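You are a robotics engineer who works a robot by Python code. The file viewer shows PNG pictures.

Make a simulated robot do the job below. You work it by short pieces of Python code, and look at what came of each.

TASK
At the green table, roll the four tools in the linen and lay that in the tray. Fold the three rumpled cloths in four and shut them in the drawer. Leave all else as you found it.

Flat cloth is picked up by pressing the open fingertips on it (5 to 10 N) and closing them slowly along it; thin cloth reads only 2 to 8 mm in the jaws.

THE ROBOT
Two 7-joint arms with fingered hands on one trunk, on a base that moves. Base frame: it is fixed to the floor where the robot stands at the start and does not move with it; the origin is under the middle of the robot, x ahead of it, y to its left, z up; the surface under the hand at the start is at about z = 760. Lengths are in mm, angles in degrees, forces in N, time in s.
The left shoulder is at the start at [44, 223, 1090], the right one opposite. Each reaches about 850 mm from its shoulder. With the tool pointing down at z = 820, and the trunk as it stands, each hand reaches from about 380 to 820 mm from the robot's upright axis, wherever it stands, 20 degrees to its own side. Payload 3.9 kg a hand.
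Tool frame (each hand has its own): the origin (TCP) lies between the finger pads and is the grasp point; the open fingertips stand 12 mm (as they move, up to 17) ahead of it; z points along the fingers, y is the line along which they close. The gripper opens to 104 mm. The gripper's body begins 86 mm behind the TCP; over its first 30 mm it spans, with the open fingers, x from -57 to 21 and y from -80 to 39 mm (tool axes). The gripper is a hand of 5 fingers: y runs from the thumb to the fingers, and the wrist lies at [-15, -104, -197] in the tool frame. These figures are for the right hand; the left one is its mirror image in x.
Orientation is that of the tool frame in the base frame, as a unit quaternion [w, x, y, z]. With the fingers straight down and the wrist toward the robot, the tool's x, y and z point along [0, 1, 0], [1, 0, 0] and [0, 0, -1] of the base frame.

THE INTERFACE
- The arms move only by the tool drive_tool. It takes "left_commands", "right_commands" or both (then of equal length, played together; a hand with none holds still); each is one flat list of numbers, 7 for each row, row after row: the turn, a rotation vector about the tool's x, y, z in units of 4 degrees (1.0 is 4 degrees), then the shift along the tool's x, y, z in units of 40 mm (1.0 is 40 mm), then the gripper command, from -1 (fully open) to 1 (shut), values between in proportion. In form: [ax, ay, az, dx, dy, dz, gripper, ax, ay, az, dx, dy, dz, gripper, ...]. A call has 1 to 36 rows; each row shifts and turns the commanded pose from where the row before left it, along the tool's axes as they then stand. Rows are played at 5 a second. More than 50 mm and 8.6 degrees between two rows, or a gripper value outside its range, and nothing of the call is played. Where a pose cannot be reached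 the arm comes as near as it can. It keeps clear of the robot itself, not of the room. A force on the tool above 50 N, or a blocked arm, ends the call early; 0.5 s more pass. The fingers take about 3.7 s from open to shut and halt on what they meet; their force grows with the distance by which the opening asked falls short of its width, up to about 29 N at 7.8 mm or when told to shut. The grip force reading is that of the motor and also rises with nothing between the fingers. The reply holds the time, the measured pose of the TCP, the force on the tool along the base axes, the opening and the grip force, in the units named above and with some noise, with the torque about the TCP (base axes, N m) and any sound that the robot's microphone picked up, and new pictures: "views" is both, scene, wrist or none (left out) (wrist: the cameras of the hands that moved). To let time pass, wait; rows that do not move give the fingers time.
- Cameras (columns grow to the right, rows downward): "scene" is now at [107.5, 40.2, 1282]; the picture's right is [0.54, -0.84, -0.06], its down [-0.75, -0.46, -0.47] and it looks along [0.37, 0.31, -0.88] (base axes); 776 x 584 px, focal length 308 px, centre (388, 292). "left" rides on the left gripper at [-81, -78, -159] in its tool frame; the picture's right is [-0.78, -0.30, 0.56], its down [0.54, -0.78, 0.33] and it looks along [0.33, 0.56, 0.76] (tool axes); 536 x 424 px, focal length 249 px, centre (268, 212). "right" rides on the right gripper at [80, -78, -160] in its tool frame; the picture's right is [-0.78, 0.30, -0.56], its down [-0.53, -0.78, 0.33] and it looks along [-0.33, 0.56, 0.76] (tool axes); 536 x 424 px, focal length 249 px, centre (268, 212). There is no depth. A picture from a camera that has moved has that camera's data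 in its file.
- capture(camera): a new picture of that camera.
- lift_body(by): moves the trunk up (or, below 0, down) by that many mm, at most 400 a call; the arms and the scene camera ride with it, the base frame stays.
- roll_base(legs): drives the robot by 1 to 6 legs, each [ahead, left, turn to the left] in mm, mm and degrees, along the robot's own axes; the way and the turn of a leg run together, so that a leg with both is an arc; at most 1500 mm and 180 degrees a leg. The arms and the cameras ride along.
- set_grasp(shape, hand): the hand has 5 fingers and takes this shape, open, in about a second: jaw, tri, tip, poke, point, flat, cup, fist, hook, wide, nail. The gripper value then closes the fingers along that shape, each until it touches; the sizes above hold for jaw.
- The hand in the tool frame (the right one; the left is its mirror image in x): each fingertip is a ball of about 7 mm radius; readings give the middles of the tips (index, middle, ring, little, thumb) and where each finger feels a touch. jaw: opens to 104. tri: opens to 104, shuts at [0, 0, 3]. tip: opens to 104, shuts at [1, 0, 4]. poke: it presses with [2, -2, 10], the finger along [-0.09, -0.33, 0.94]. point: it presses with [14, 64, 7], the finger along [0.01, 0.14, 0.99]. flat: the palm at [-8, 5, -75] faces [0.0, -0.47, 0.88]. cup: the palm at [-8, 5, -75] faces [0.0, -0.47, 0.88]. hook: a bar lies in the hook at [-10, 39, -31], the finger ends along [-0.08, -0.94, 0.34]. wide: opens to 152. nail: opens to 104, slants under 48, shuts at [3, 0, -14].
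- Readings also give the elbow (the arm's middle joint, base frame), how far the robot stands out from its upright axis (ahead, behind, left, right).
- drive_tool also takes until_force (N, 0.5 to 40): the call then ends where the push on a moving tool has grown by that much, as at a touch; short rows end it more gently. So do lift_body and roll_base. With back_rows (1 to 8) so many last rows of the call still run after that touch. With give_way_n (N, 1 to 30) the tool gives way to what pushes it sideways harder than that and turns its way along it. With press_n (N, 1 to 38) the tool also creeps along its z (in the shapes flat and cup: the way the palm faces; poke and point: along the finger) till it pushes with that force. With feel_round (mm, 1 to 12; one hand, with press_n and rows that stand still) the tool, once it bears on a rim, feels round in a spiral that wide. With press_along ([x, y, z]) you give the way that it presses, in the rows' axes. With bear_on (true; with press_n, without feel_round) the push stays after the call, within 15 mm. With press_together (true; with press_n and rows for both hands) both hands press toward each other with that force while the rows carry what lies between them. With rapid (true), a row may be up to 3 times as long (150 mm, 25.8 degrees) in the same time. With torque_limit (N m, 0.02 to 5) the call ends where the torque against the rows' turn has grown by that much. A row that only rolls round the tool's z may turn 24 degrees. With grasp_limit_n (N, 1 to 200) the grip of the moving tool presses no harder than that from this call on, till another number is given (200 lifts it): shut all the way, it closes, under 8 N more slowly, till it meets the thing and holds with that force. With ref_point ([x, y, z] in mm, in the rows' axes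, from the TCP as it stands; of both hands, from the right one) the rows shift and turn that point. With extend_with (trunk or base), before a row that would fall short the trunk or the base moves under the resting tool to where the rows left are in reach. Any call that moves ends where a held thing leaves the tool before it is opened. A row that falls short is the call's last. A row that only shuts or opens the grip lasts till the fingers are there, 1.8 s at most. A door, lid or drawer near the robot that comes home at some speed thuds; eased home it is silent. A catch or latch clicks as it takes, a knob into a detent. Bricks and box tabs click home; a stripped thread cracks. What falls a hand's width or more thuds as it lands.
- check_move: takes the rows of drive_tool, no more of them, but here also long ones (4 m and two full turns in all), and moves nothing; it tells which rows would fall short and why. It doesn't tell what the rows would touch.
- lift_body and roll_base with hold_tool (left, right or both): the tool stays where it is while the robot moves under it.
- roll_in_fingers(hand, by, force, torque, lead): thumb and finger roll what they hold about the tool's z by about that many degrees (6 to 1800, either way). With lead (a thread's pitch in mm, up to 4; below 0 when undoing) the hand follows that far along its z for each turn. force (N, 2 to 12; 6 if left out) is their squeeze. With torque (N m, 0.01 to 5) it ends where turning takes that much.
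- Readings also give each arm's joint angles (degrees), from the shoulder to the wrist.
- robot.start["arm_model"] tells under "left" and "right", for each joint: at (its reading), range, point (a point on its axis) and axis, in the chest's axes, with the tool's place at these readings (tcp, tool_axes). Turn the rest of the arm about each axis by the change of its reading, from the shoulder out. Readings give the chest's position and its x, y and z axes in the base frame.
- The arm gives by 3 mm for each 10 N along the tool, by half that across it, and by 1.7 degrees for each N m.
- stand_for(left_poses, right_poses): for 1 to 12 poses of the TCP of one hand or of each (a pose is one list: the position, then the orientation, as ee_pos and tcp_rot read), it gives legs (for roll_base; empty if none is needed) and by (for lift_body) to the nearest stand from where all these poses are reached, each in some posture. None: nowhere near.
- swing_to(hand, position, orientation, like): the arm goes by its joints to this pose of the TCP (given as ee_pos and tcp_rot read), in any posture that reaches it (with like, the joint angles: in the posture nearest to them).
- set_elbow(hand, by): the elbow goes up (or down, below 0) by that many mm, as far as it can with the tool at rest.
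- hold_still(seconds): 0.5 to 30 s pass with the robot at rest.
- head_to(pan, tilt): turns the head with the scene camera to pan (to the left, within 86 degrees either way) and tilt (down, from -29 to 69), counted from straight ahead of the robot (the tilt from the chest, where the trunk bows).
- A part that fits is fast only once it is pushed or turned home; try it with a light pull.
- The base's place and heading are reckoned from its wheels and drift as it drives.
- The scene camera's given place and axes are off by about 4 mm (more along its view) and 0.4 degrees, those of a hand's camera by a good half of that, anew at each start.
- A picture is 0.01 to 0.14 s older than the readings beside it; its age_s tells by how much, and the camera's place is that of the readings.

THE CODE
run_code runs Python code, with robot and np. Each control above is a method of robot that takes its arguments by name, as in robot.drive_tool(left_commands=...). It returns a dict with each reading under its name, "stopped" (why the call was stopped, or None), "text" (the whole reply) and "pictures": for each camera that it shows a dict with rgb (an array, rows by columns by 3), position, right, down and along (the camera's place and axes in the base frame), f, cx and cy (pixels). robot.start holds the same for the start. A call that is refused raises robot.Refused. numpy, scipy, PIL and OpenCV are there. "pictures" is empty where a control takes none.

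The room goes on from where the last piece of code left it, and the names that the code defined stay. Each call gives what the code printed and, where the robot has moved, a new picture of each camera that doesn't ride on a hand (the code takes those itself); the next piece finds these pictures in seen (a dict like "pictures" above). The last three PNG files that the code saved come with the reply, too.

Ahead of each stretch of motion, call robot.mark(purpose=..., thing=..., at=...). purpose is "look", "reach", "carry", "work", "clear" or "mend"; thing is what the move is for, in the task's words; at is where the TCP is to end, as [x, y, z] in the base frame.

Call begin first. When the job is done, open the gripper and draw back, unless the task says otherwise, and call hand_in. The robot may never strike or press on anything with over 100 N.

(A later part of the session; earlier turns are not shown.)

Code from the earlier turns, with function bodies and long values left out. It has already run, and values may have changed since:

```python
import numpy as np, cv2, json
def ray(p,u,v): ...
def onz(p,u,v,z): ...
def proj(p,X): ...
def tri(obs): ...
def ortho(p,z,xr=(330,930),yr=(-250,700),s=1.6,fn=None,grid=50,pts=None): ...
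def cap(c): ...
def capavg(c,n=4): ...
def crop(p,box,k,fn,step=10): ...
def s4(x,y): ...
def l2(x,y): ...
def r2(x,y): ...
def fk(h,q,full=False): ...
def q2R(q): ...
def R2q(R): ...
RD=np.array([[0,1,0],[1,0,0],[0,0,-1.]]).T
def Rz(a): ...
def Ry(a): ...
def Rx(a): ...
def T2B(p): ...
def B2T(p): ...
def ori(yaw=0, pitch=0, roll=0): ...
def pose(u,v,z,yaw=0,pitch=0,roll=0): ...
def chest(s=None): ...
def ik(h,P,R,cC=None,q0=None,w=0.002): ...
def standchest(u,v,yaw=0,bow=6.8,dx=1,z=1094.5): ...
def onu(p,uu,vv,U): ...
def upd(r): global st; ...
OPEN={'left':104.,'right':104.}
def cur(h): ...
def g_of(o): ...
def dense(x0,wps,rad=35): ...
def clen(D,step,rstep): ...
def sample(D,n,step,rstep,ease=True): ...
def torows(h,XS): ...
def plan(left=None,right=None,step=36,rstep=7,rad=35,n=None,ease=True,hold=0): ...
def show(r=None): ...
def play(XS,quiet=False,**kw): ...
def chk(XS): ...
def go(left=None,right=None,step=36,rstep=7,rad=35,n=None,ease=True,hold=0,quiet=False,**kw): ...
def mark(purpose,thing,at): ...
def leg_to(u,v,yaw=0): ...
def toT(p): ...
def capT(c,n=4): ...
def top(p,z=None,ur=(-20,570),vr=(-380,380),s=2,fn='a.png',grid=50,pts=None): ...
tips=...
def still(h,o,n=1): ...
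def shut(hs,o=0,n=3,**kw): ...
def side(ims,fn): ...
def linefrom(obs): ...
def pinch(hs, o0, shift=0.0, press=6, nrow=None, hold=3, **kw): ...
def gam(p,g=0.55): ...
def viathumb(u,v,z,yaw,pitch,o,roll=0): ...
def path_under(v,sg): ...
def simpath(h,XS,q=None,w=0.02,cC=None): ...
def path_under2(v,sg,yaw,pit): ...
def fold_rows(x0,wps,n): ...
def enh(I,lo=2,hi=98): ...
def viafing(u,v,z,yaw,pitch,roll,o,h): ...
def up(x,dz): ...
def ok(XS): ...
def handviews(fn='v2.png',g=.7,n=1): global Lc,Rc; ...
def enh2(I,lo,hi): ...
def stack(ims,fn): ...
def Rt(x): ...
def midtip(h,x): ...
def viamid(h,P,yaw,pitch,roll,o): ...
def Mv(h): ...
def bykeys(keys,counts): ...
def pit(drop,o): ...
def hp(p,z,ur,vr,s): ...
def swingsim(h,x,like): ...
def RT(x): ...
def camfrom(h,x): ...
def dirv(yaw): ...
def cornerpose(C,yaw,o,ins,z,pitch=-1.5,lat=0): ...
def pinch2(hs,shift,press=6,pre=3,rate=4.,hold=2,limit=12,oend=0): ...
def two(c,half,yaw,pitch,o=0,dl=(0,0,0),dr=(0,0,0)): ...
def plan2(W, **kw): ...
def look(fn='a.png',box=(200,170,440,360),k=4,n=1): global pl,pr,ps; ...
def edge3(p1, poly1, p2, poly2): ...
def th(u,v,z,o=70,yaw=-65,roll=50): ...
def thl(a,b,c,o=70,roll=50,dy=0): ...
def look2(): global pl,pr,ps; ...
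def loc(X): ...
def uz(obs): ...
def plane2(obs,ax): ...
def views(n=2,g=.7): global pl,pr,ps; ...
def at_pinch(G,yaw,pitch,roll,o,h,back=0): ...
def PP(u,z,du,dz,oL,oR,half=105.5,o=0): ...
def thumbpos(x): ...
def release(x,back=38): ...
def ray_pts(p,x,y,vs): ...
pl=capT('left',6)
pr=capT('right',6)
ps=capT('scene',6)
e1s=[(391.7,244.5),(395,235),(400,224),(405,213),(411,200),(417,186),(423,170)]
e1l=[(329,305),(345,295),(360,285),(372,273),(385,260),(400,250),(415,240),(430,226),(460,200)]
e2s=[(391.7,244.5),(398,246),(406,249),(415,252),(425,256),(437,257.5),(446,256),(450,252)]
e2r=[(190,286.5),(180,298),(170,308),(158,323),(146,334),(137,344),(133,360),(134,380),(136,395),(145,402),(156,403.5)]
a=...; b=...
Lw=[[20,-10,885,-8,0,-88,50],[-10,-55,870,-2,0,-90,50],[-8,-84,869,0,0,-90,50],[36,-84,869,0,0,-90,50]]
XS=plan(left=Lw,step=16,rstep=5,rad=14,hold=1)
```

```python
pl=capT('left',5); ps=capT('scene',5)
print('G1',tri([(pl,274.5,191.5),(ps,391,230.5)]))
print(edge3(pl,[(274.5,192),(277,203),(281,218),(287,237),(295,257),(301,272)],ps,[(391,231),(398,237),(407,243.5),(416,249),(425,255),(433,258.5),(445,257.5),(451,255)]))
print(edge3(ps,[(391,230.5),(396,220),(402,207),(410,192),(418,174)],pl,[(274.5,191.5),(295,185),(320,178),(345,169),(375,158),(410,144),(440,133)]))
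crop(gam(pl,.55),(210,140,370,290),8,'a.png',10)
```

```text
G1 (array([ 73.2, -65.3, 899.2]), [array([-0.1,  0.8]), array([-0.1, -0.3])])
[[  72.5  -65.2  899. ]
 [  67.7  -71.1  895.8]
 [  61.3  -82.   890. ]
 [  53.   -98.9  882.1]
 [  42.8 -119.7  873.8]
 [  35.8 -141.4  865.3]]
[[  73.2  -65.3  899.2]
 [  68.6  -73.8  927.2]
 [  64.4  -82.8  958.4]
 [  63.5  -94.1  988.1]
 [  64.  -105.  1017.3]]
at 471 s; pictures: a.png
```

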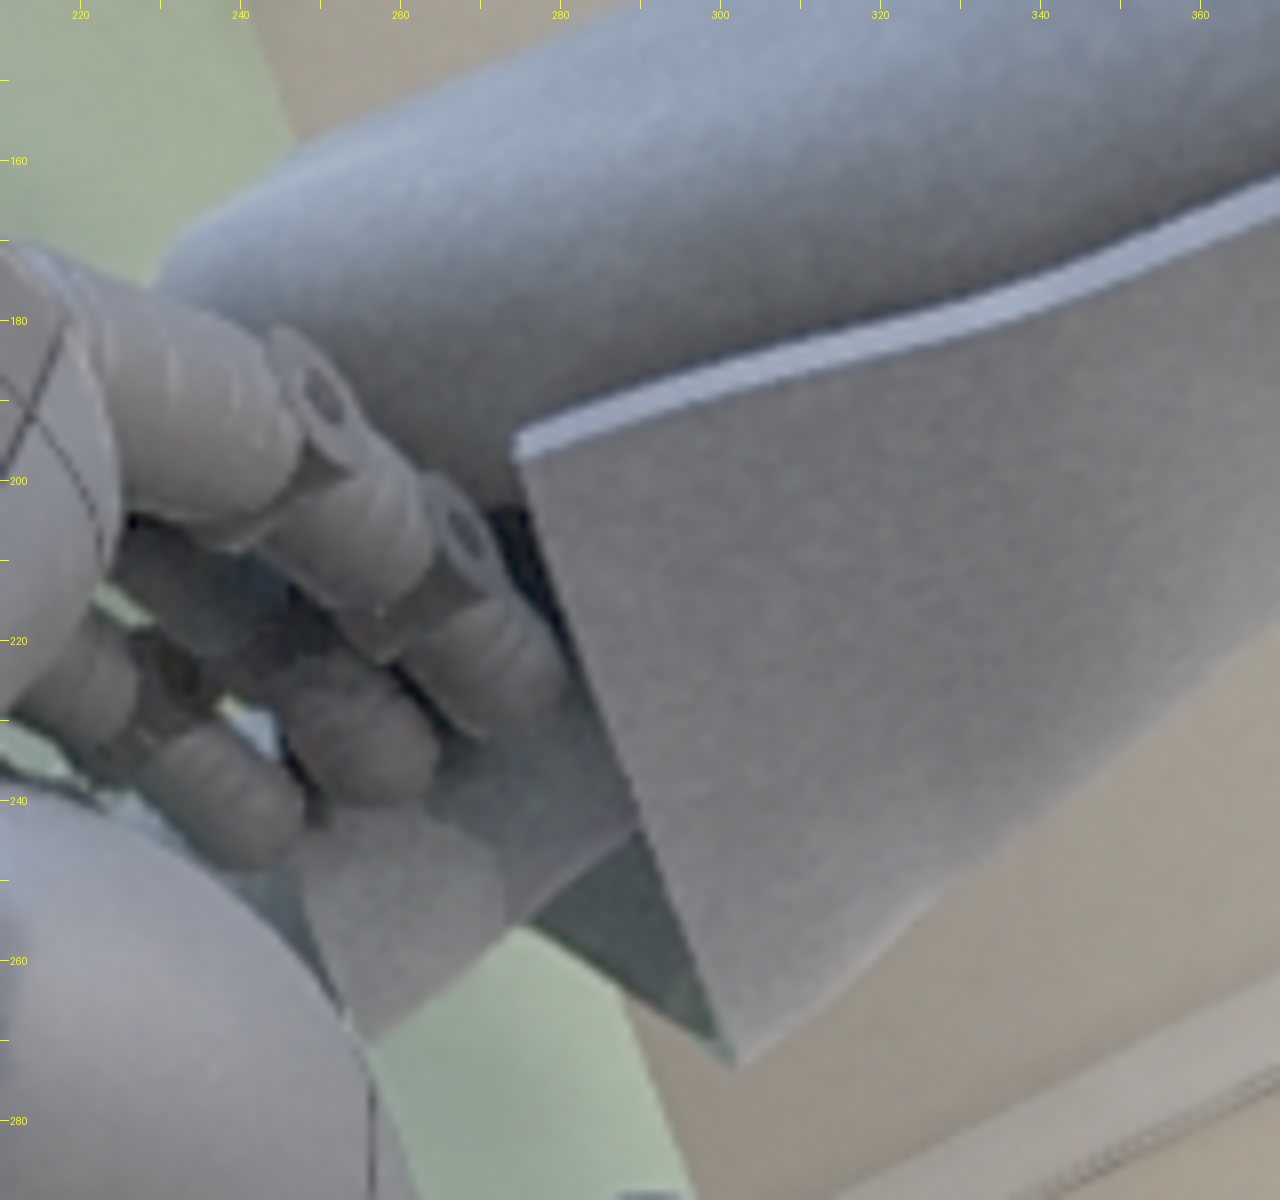

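```python
Lw=[[38,-84,878,-1,0,-90,50],[39,-82,892,-4,0,-88,48],[38,-79,911,-8,0,-86,44]]
XS=plan(left=Lw,step=8,rad=6,hold=1); print(len(XS['left']))
if ok(XS): r=play(XS)
print(tips('left').round(1))
pl=capT('left',4); ps=capT('scene',4)
a=crop(gam(pl,.55),(200,140,380,320),5,'a.png',10); b=crop(gam(ps,.7),(350,170,470,290),7,'a.png',10); side([a,b],'a.png')
```

```text
9
L [ 38.  -79.  911.   -7.4   0.  -86.1] w 44.3 gf 0.0 F [-0.9, -0.3, -0.2] q [ 57  43 -70 104 136  -4  12]
R [  74.7 -115.4 1107.4  104.9   15.1    7.8] w 0.0 gf 13.8 F [-0.2, 0.2, -1.2] q [ 103   14  -57   42  122 -105  -58]
t 473.1 stopped: None
  | left joints allow a turn about the tool's z of: [160.0, -180.0]
[[ 66.  -87.6 916.8]
 [ 67.4 -85.7 899.8]
 [ 66.2 -82.  882.9]
 [ 70.4 -68.8 869.3]
 [  7.8 -77.9 910.8]]
at 476 s; pictures: scene, a.png
```

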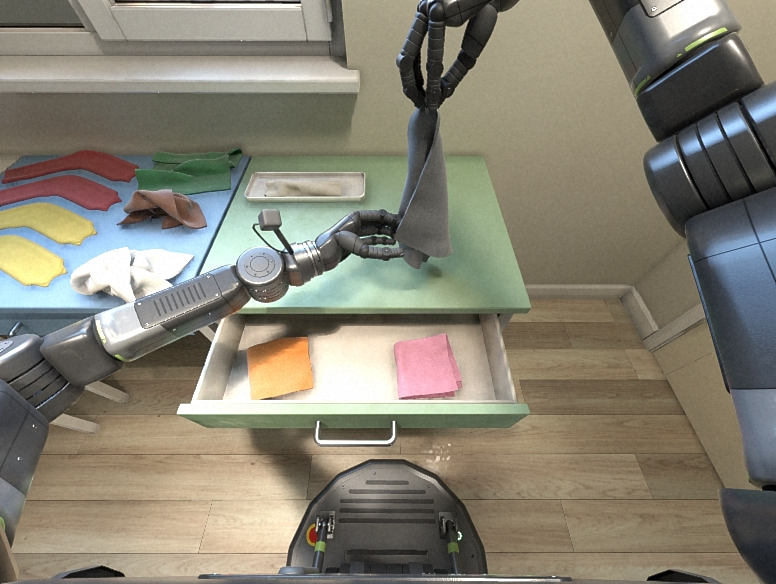

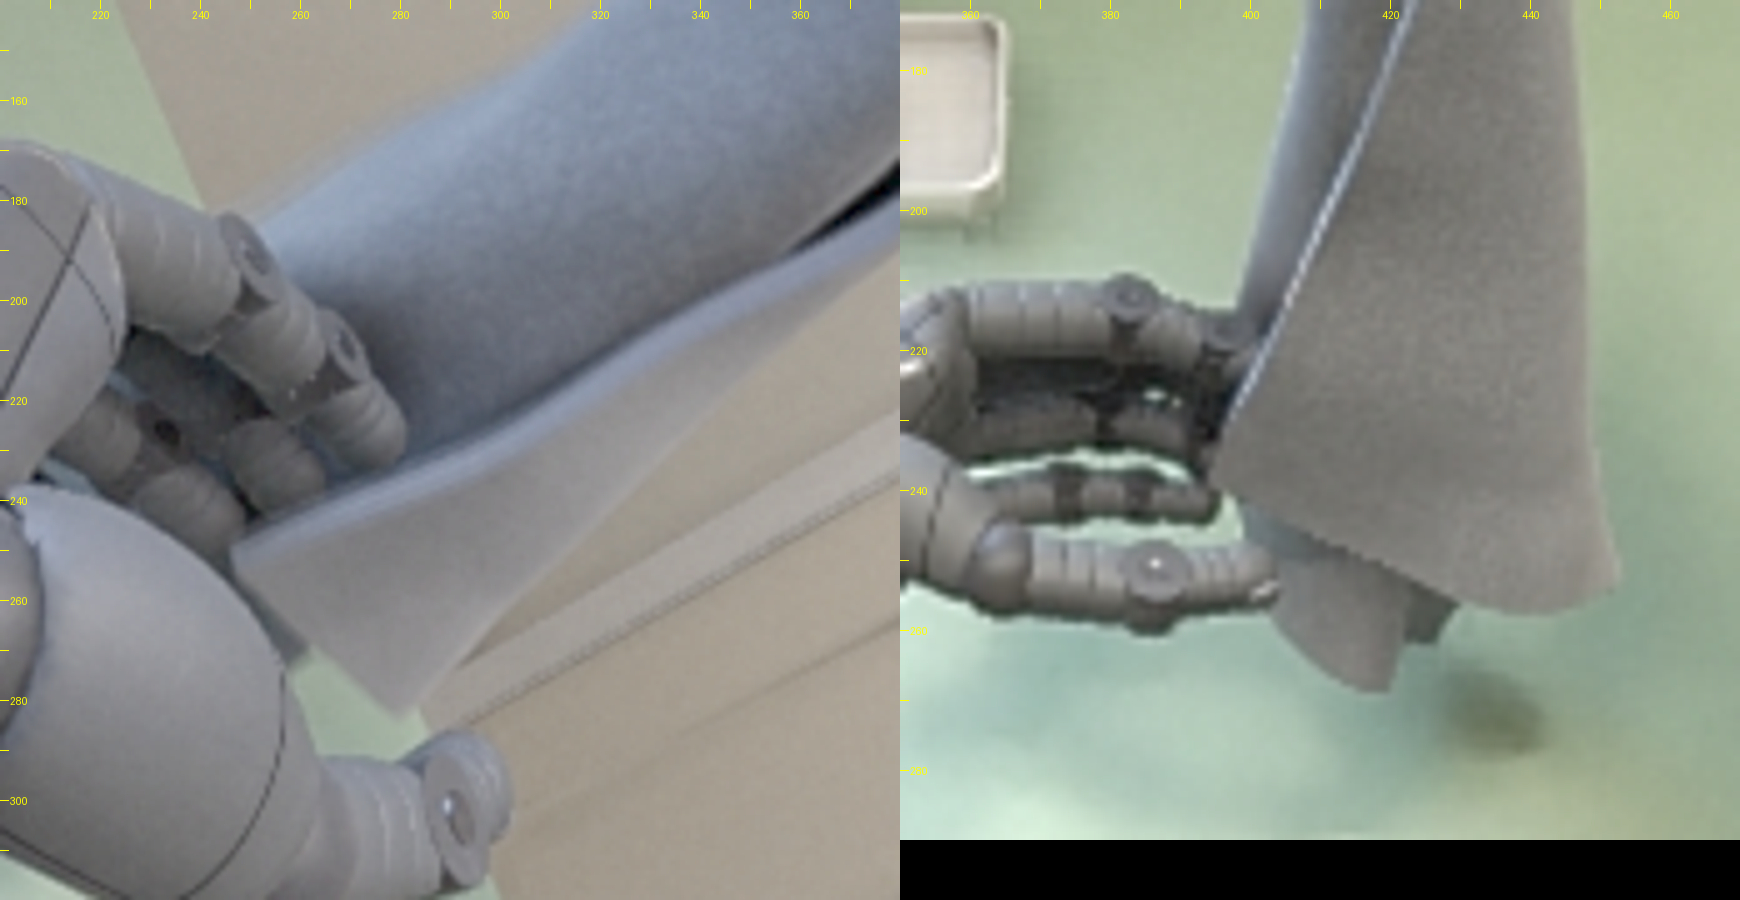

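```python
X,e=tri([(pl,246,250),(ps,394,238)]); print(X,e)
c=cur('left')
F=c[:3]+RT(c)@np.array([0,c[6]/2+7,3.6]); print(F)
def viaf2(F,yaw,pitch,roll,o):
    R=Rz(yaw)@Ry(-pitch)@Rx(roll)@RD; P=np.array(F)-R@np.array([0,o/2+7,3.6]); return [P[0],P[1],P[2],yaw,pitch,roll,o]
W=[viaf2(F+np.array([-3,-14,-1])*t,-7.5-2*t,0,-86,o) for t,o in ((.2,39),(.45,34),(.7,29),(.9,24),(1,19))]
r=play({'left':np.array(W)}); print(tips('left').round(1))
pl=capT('left',3); ps=capT('scene',3)
a=crop(gam(pl,.55),(200,140,380,320),5,'a.png',10); b=crop(gam(ps,.7),(350,170,470,290),7,'a.png',10); side([a,b],'a.png')
```

```text
[ 53.3 -70.4 898.3] [array([ 0.4, -1. ]), array([-0.1,  0.5])]
[ 66.3 -86.3 910.8]
L [ 47.8 -94.5 910.   -9.9   0.1 -86. ] w 18.6 gf 7.0 F [-0.6, 0.0, -0.2] q [ 57  39 -69  99 135  -8  12]
R [  74.7 -115.5 1107.5  104.9   15.1    7.8] w 0.0 gf 13.8 F [-0.3, 0.1, -1.2] q [ 103   14  -57   42  122 -105  -58]
t 477.0 stopped: None
  | left joints allow a turn about the tool's z of: [120.0, -170.0]
[[  62.2 -101.   916. ]
 [  62.4 -100.2  899.5]
 [  63.2  -95.   883. ]
 [  67.2  -82.5  868.6]
 [  30.5  -93.8  909.2]]
at 478 s; pictures: scene, a.png
```

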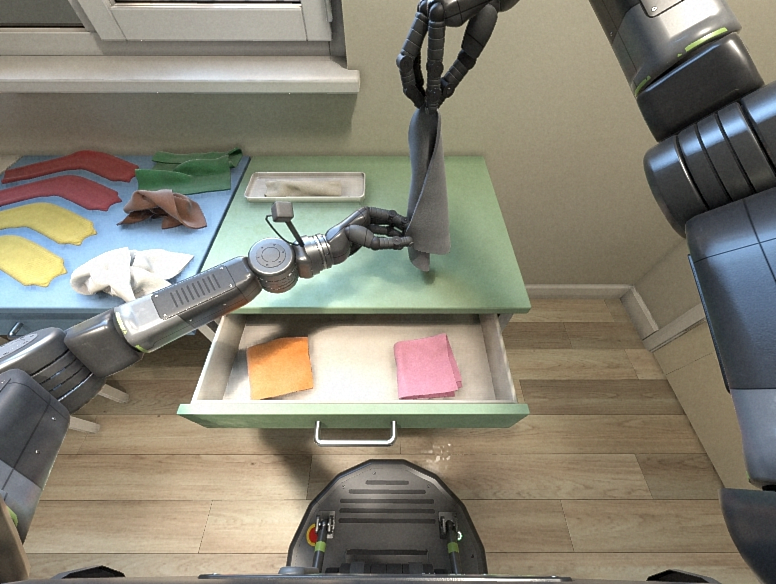

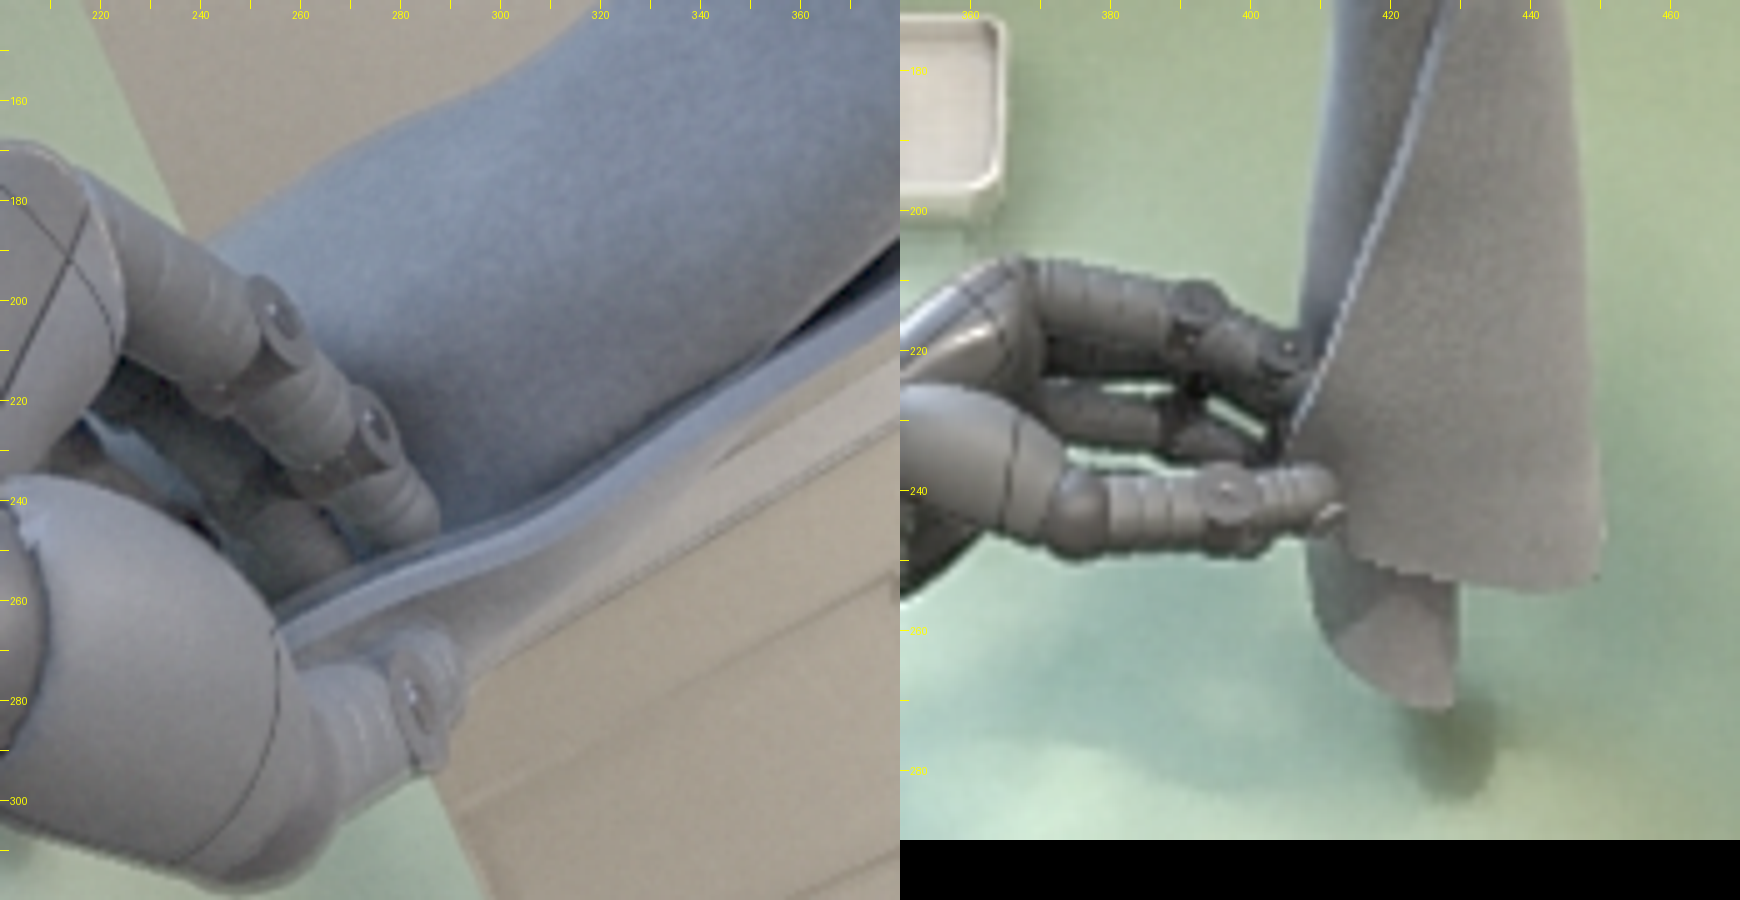

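```python
c=cur('left'); F=c[:3]+RT(c)@np.array([0,c[6]/2+7,3.6])
W=[viaf2(F+np.array([-24,-3,0])*t,-9.9+8*t,0,-86,19) for t in (.15,.4,.7,.9,1,1)]
r=play({'left':np.array(W)}); print(tips('left').round(1))
pl=capT('left',3); ps=capT('scene',3)
a=crop(gam(pl,.55),(200,140,380,320),5,'a.png',10); b=crop(gam(ps,.7),(350,170,470,290),7,'a.png',10); side([a,b],'a.png')
```

```text
L [ 23.2 -98.8 910.2  -1.9  -0.1 -86.1] w 5.4 gf 0.7 F [-0.5, -0.2, -0.3] q [ 62  43 -81 110 141  12   8]
R [  74.7 -115.4 1107.4  104.9   15.1    7.8] w 0.0 gf 14.1 F [-0.6, 0.1, -0.9] q [ 103   14  -57   42  122 -105  -58]
t 479.8 stopped: None
  | left joints allow a turn about the tool's z of: [10.0, -180.0]
[[  31.7 -103.6  916.2]
 [  31.9 -101.2  898.7]
 [  27.3  -97.   883.3]
 [  29.4  -83.6  867.2]
 [  10.9 -100.8  910.4]]
at 480 s; pictures: scene, a.png
```

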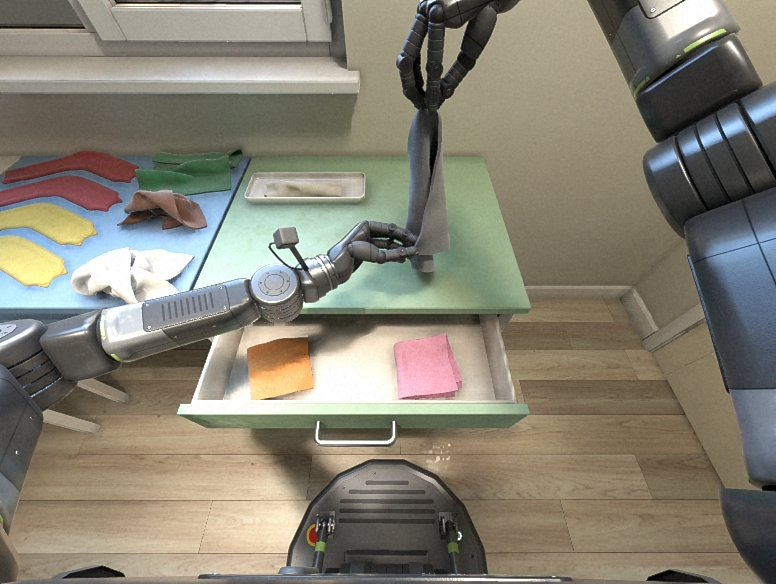

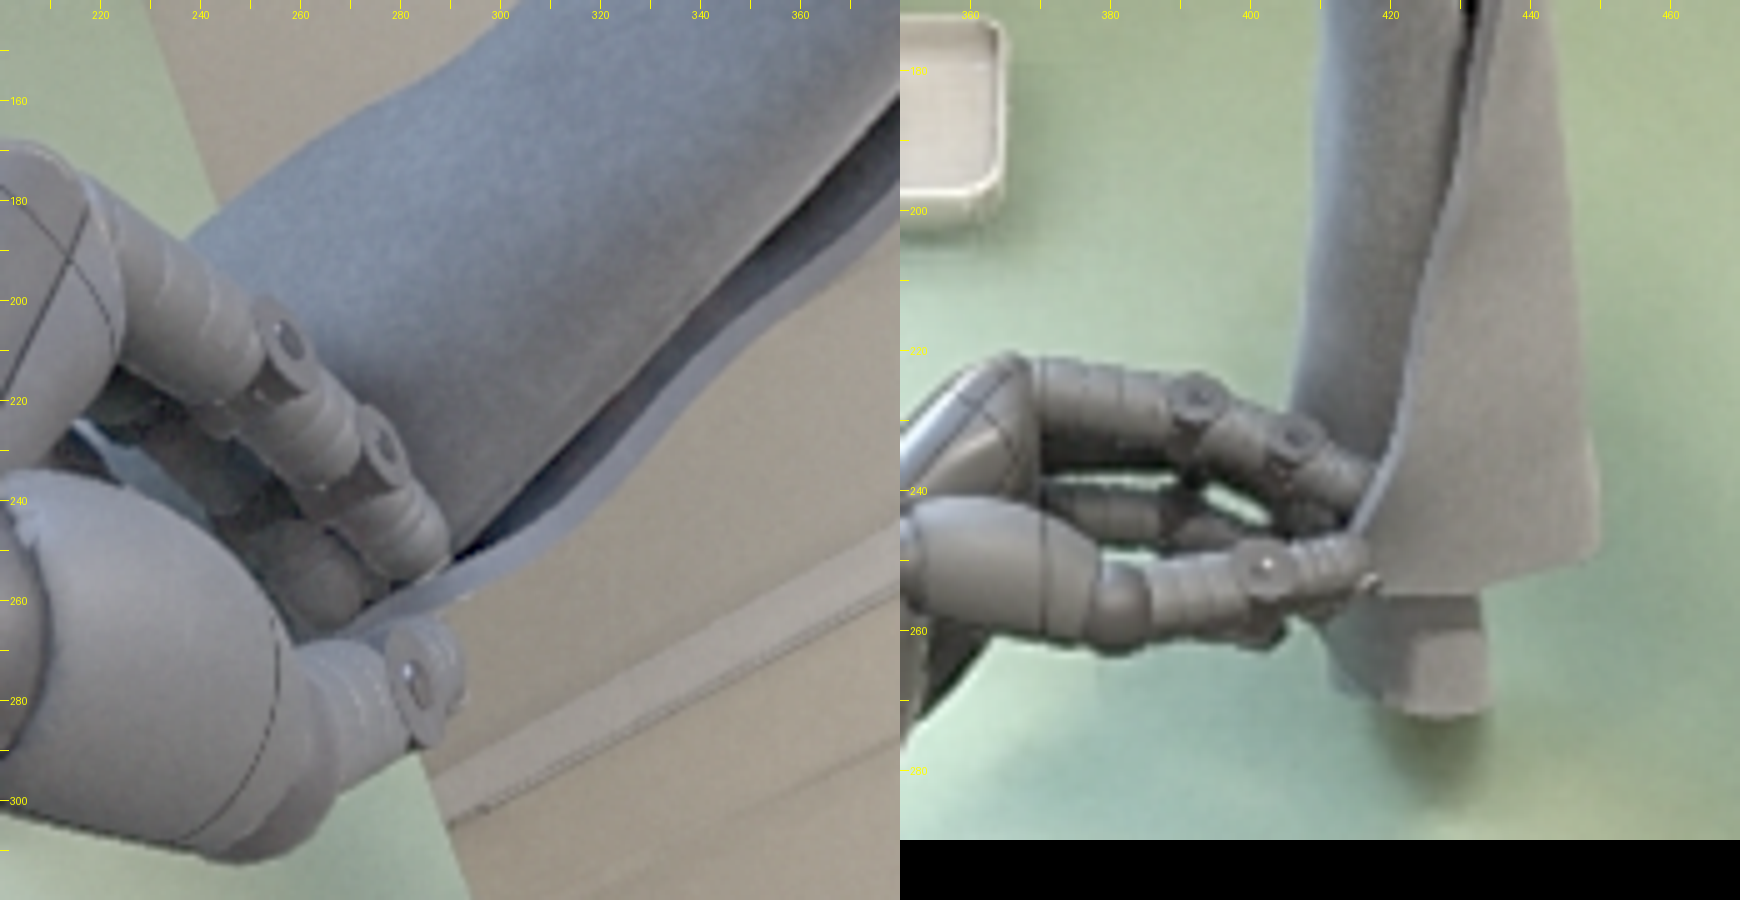

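```python
ps=capT('scene',10); pl=capT('left',8); pr=capT('right',6)
def onu(p,x,y,u):
    o,d=ray(p,x,y); return o+d*(u-o[0])/d[0]
T=tips('left'); print(proj(ps,T).round(1),proj(pl,T).round(1),proj(pr,T).round(1))
print(edge3(ps,[(414.5,246),(417,242),(420,236),(422,228),(424,218),(427,205)],pl,[(262,268),(275,263),(290,256),(305,249),(318,238),(332,221),(350,203),(378,180)]))
for a in [(414.5,246),(417,242),(420,236),(420,255),(430,254.5)]: print(onu(ps,*a,21).round(1))
a=crop(gam(ps,.6),(395,220,445,270),18,'a.png',5); b=crop(gam(pr,.6),(120,260,220,360),9,'a.png',10); side([a,b],'a.png')
print(r['text'])
```

```text
[[414.  240.5]
 [411.9 247.7]
 [409.1 255.7]
 [401.1 260.8]
 [412.7 252.1]] [[277.1 246.7]
 [259.2 256.6]
 [244.  270.1]
 [218.3 275.4]
 [278.4 273.8]] [[167.1 301.7]
 [165.1 305.2]
 [161.9 304.7]
 [166.9 302.2]
 [154.9 291.7]]
[[  20.3 -104.   915.1]
 [  20.5 -107.4  924.2]
 [  21.1 -111.3  937.2]
 [  25.1 -113.5  950.5]
 [  31.1 -115.7  965.6]
 [  36.7 -118.6  985.9]]
[  21.  -104.1  914.3]
[  21.  -107.5  923.7]
[  21.  -111.3  937.2]
[  21.  -115.1  892. ]
[  21.  -132.2  893.3]
time_s: 479.8
left_ee_pos: [416.1, 148.5, 910.2]
left_tcp_rot: [0.409, 0.584, 0.439, -0.546]
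left_contact_force: [-0.5, -0.2, -0.3]
left_moment: [-0.03, 0.01, 0.12]
left_grip_width: 5.4
left_gripper_force: 0.7
left_shape: jaw
left_fingertips: [[-6.3, 8.6, 4.1], [11.3, 8.8, 2.9], [27.0, 4.1, -0.1], [43.9, 5.7, -12.4], [-0.3, -12.3, 2.4]]
left_joint angles: [62.1, 42.7, -80.8, 109.9, 141.3, 11.9, 8.5]
left_elbow: [304.0, 661.0, 948.0]
right_ee_pos: [461.9, 119.7, 1107.4]
right_tcp_rot: [-0.068, -0.014, 0.989, 0.131]
right_contact_force: [-0.6, 0.1, -0.9]
right_moment: [0.05, -0.06, -0.06]
right_grip_width: 0.0
right_gripper_force: 14.1
right_shape: jaw
right_fingertips: [[3.7, 2.6, 3.7], [-10.8, 14.7, 1.9], [-27.8, 6.0, 1.1], [-43.2, 6.3, -11.9], [-4.4, -2.6, 2.6]]
right_joint angles: [103.2, 13.9, -56.7, 41.8, 122.1, -105.2, -57.6]
right_elbow: [231.0, -59.0, 1137.0]
left joints allow a turn about the tool's z of: [10.0, -180.0]
trunk travel left (down, up): [-210.0, 181.0]
robot x, y, heading: [-50.0, 306.1, -14.3]
stands out: [680.0, 410.0, 500.0, 360.0]
chest position: [-43.2, 306.3, 1094.0]
chest axes: [[0.9617, -0.2463, -0.1203], [0.2481, 0.9687, -0.0004], [0.1166, -0.0295, 0.9927]]
head pan, tilt: [0.0, 47.9]
at 480 s; pictures: a.png
```

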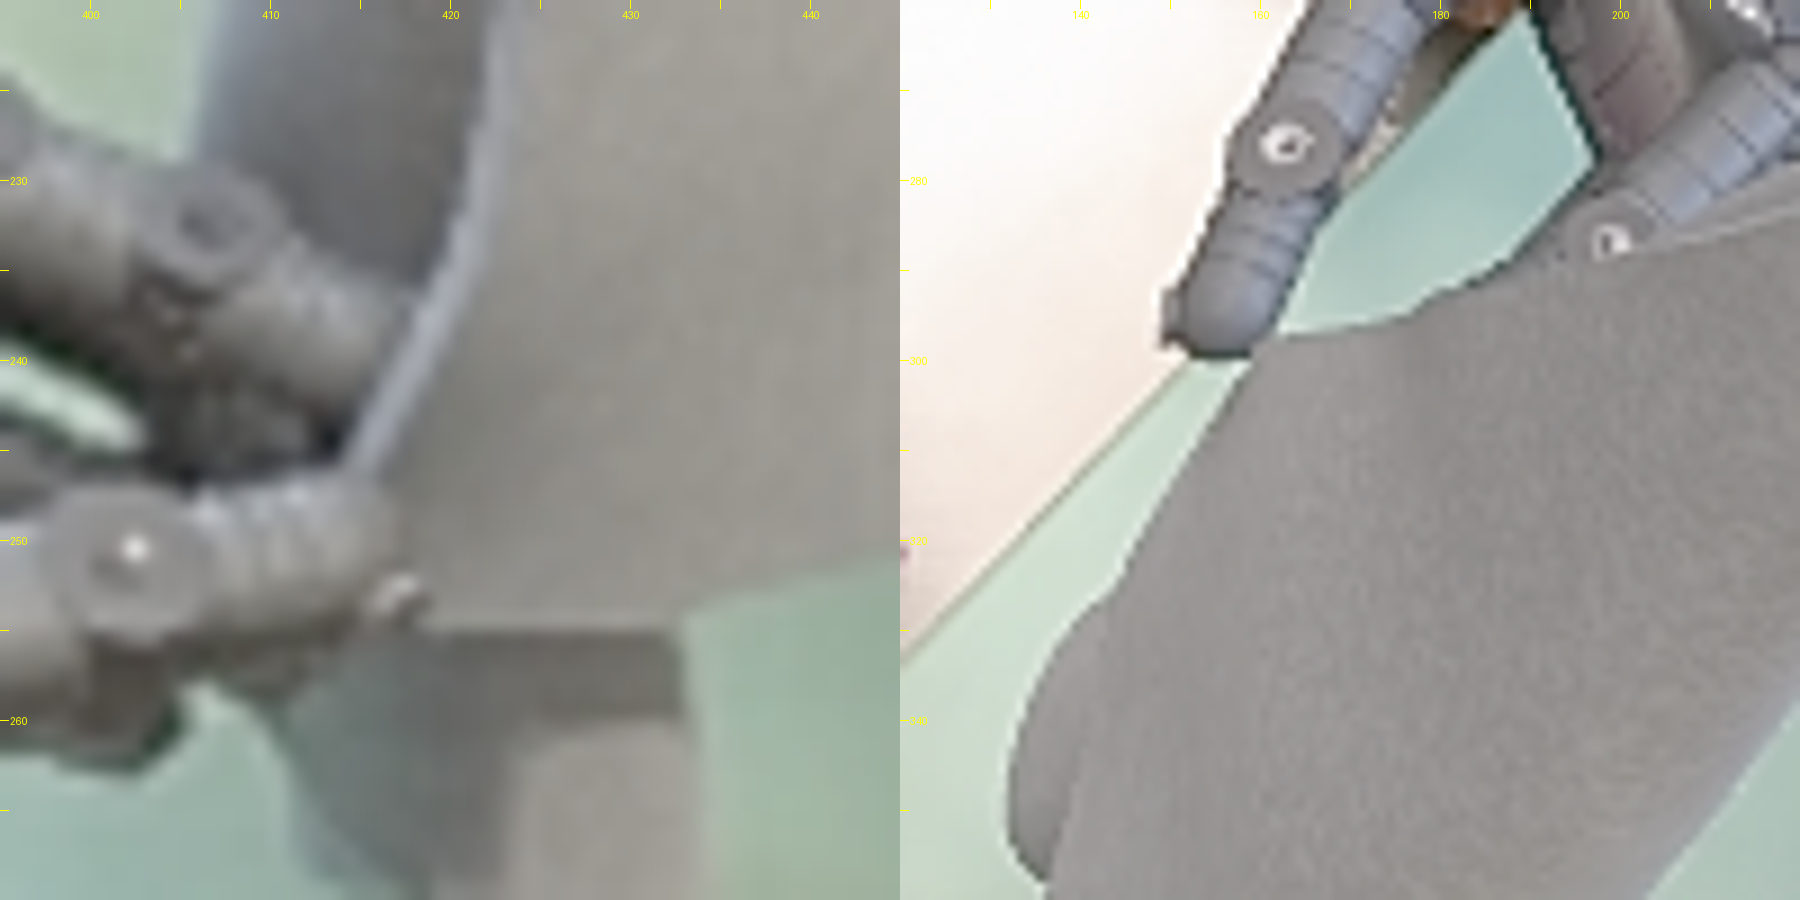

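```python
mark('mend','grey cloth',[36,-103,910])
c=cur('left'); c[6]=OPEN['left']
W=[viaf2([29,-102,898],-1,0,-88,14),viaf2([27,-102,882],0,0,-90,19),viaf2([24,-103,868],0,0,-90,24),viaf2([22,-105,860],0,0,-90,29),viaf2([22,-107,858],0,0,-90,34),viaf2([22,-108,858],0,0,-90,39),viaf2([22,-108,858],0,0,-90,44),viaf2([22,-108,858],0,0,-90,49),viaf2([22,-108,858],0,0,-90,50),viaf2([22,-108,858],0,0,-90,50)]
W+=[viaf2([u,-108,858],0,0,-90,50) for u in (27,36,46,56,64,68,68)]
XS={'left':np.array(W)}
if ok(XS): r=play(XS,grasp_limit_n=200)
print(tips('left').round(1))
pl=capT('left',3); ps=capT('scene',3)
a=crop(gam(pl,.55),(200,120,380,300),5,'a.png',10); b=crop(gam(ps,.7),(350,170,470,290),7,'a.png',10); side([a,b],'a.png')
```

```text
L [  36.4 -104.8  858.2    0.1   -0.   -89.8] w 48.3 gf 0.1 F [-0.6, 0.0, -0.1] q [ 41  34 -61 100 123   2  12]
R [  74.7 -115.7 1107.5  104.9   15.1    7.8] w 0.0 gf 14.5 F [-0.4, 0.1, -1.0] q [ 103   14  -57   42  122 -105  -58]
t 484.0 stopped: None
  | left joints allow a turn about the tool's z of: [160.0, -190.0]
[[  68.5 -107.9  863.9]
 [  68.8 -108.6  847.3]
 [  68.1 -105.1  830.6]
 [  70.6  -93.   815.7]
 [   3.6 -107.4  857.8]]
at 486 s; pictures: scene, a.png
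```

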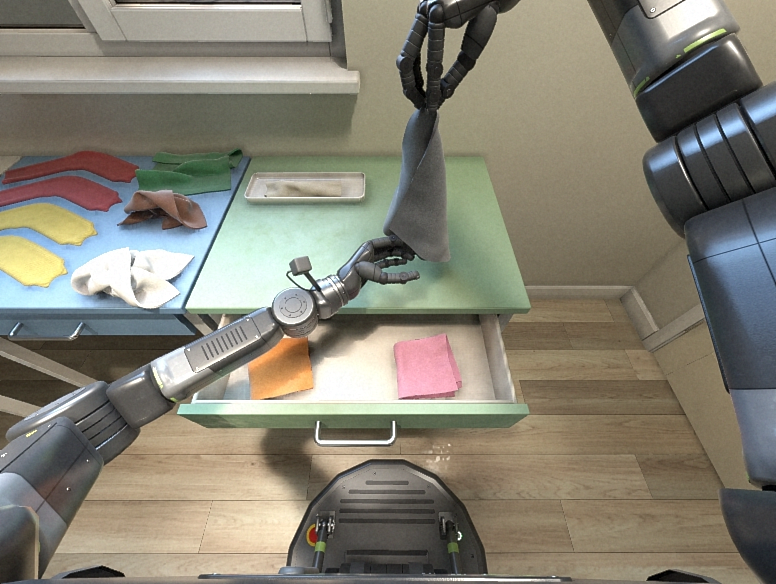

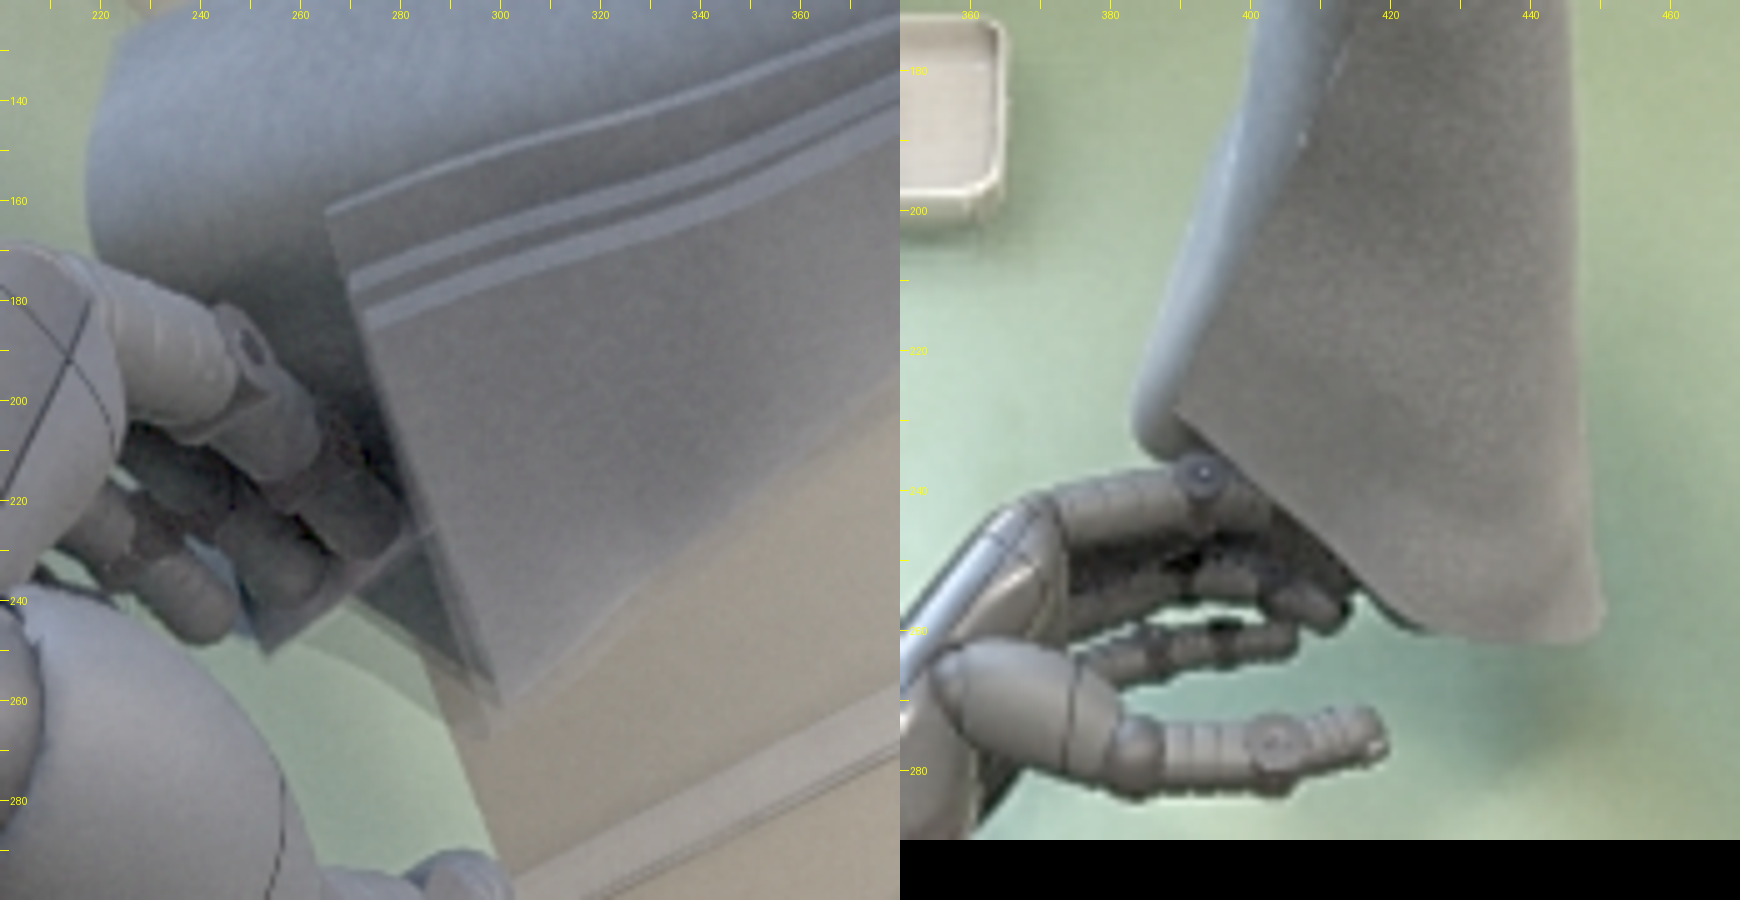

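```python
pl=capT('left',4); ps=capT('scene',4)
a=crop(gam(pl,.55),(200,120,380,300),5,'a.png',10); b=crop(gam(ps,.7),(350,170,470,290),7,'a.png',10); side([a,b],'a.png')
```

```text
at 486 s; pictures: a.png
```

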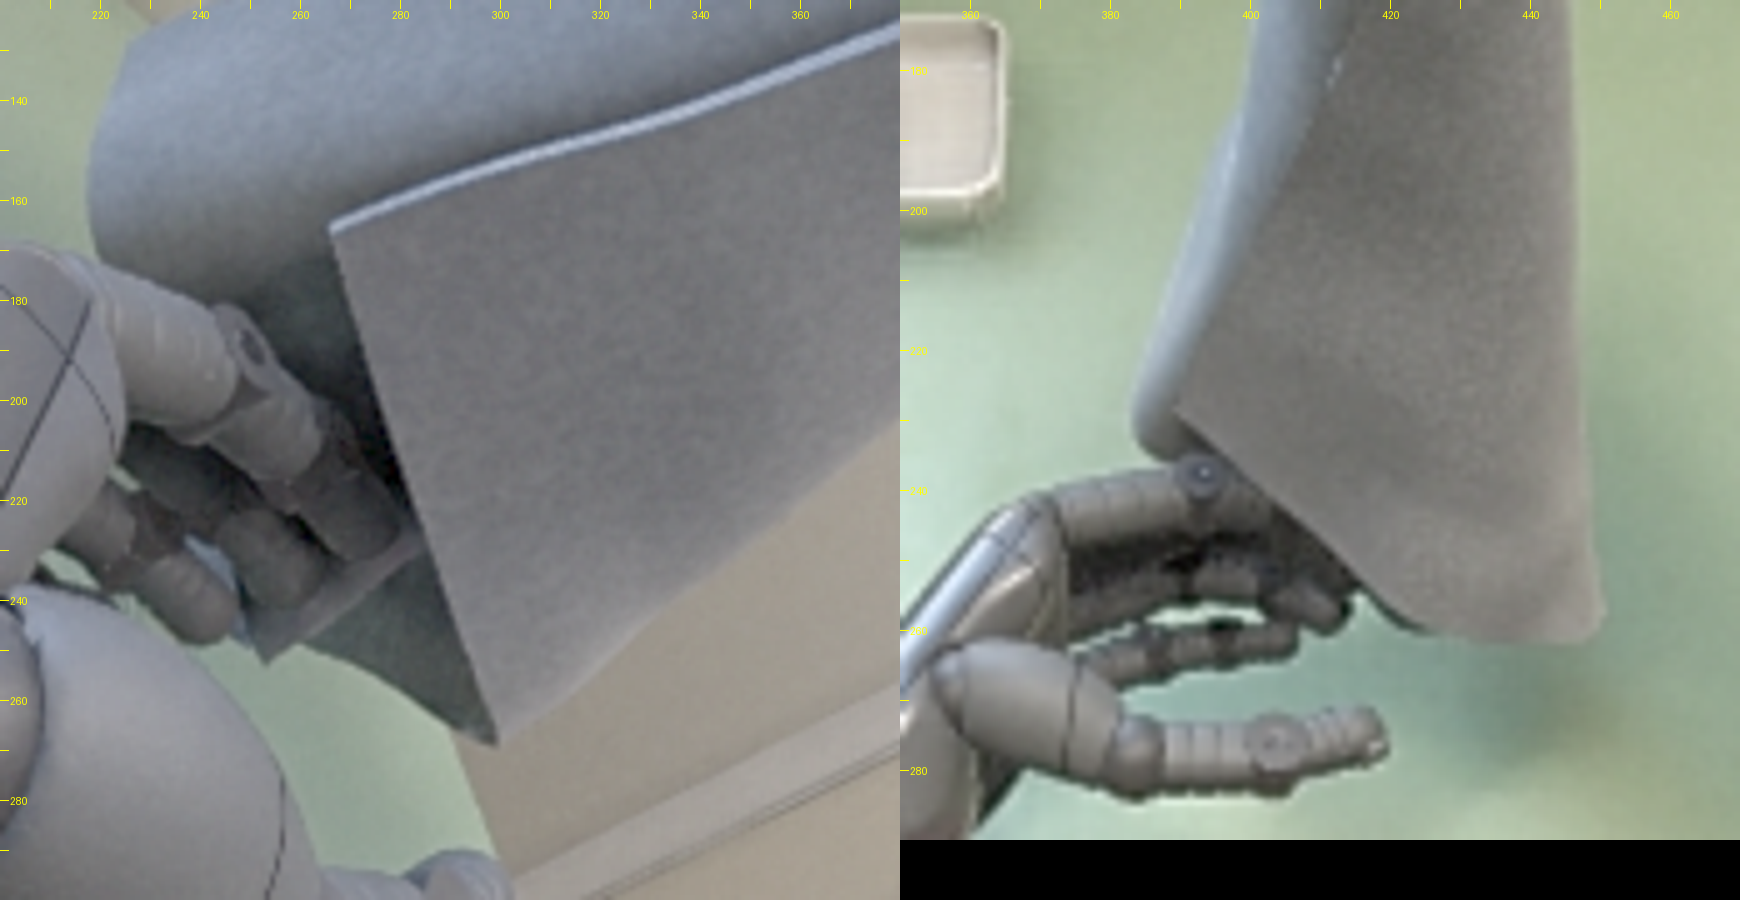

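```python
print('G1',tri([(pl,266,165.5),(ps,389,228)]))
print(edge3(pl,[(266,166),(270,180),(276,199),(283,222),(291,247),(299,269)],ps,[(389,228),(396,235),(405,243),(415,252.5),(424,259),(436,261.5),(447,261),(451,257)]))
print('PIP',tri([(pl,250,190),(ps,393,237.5)]))
```

```text
G1 (array([ 78.2, -62.3, 899.7]), [array([ 0.2, -1.3]), array([0.2, 0.5])])
[[  78.2  -63.7  898.5]
 [  72.2  -70.7  894.7]
 [  63.6  -81.4  889.4]
 [  52.9  -95.8  881.9]
 [  40.1 -112.2  873.9]
 [  34.9 -148.3  858.7]]
PIP (array([ 75.8, -69.7, 878.3]), [array([ 0.2, -1.1]), array([0.1, 0.4])])
at 486 s; pictures: none, as the robot has not moved
```

```python
mark('reach','grey cloth',[32,-100,908])
W=[viaf2(F,y,0,rl,o) for F,y,rl,o in (([68.5,-108,862],0,-90,50),([68.5,-108,869],0,-90,50),([68,-107,877],-1,-90,50),([66,-106,885],-2,-90,50),([63,-104,892],-3,-89,49),([60,-102,899],-4,-88,46),([57,-101,905],-5,-87,42),([55,-100,908],-6,-86,38),([54,-100,909],-6,-86,34))]
XS={'left':np.array(W)}
if ok(XS): r=play(XS)
print(tips('left').round(1))
```

```text
L [ 30.1 -93.7 909.2  -5.8   0.1 -86.3] w 31.3 gf 0.0 F [-0.7, -0.1, -0.4] q [ 59  42 -75 106 130   2  18]
R [  74.7 -115.5 1107.5  104.9   15.1    7.8] w 0.0 gf 14.3 F [-0.5, 0.1, -0.8] q [ 103   14  -57   42  122 -105  -58]
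t 488.4 stopped: None
  | left joints allow a turn about the tool's z of: [170.0, -180.0]
[[  52.2 -100.6  914.4]
 [  53.5  -99.5  897.4]
 [  53.9  -94.6  881.3]
 [  57.2  -82.   868.6]
 [   6.7  -94.   908.5]]
at 489 s; pictures: scene
```

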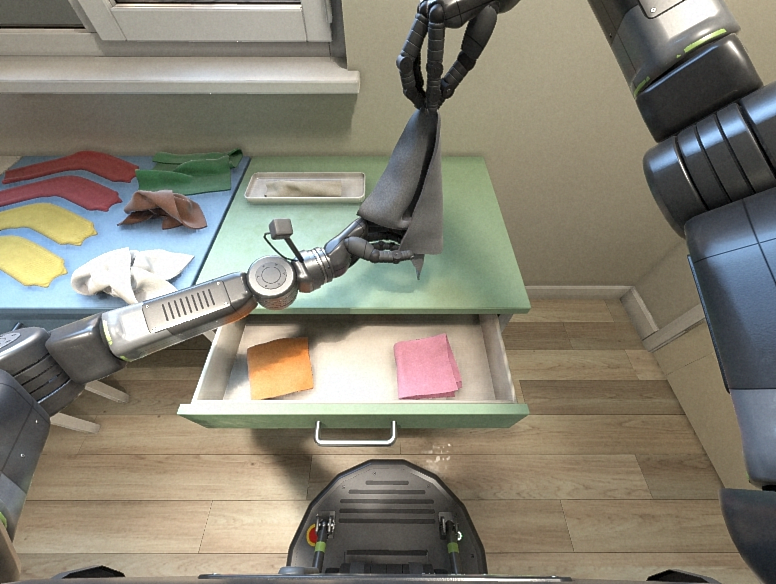

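```python
pl=capT('left',3); ps=capT('scene',3)
a=crop(gam(pl,.55),(200,140,380,320),5,'a.png',10); b=crop(gam(ps,.7),(350,170,470,290),7,'a.png',10); side([a,b],'a.png')
```

```text
at 489 s; pictures: a.png
```

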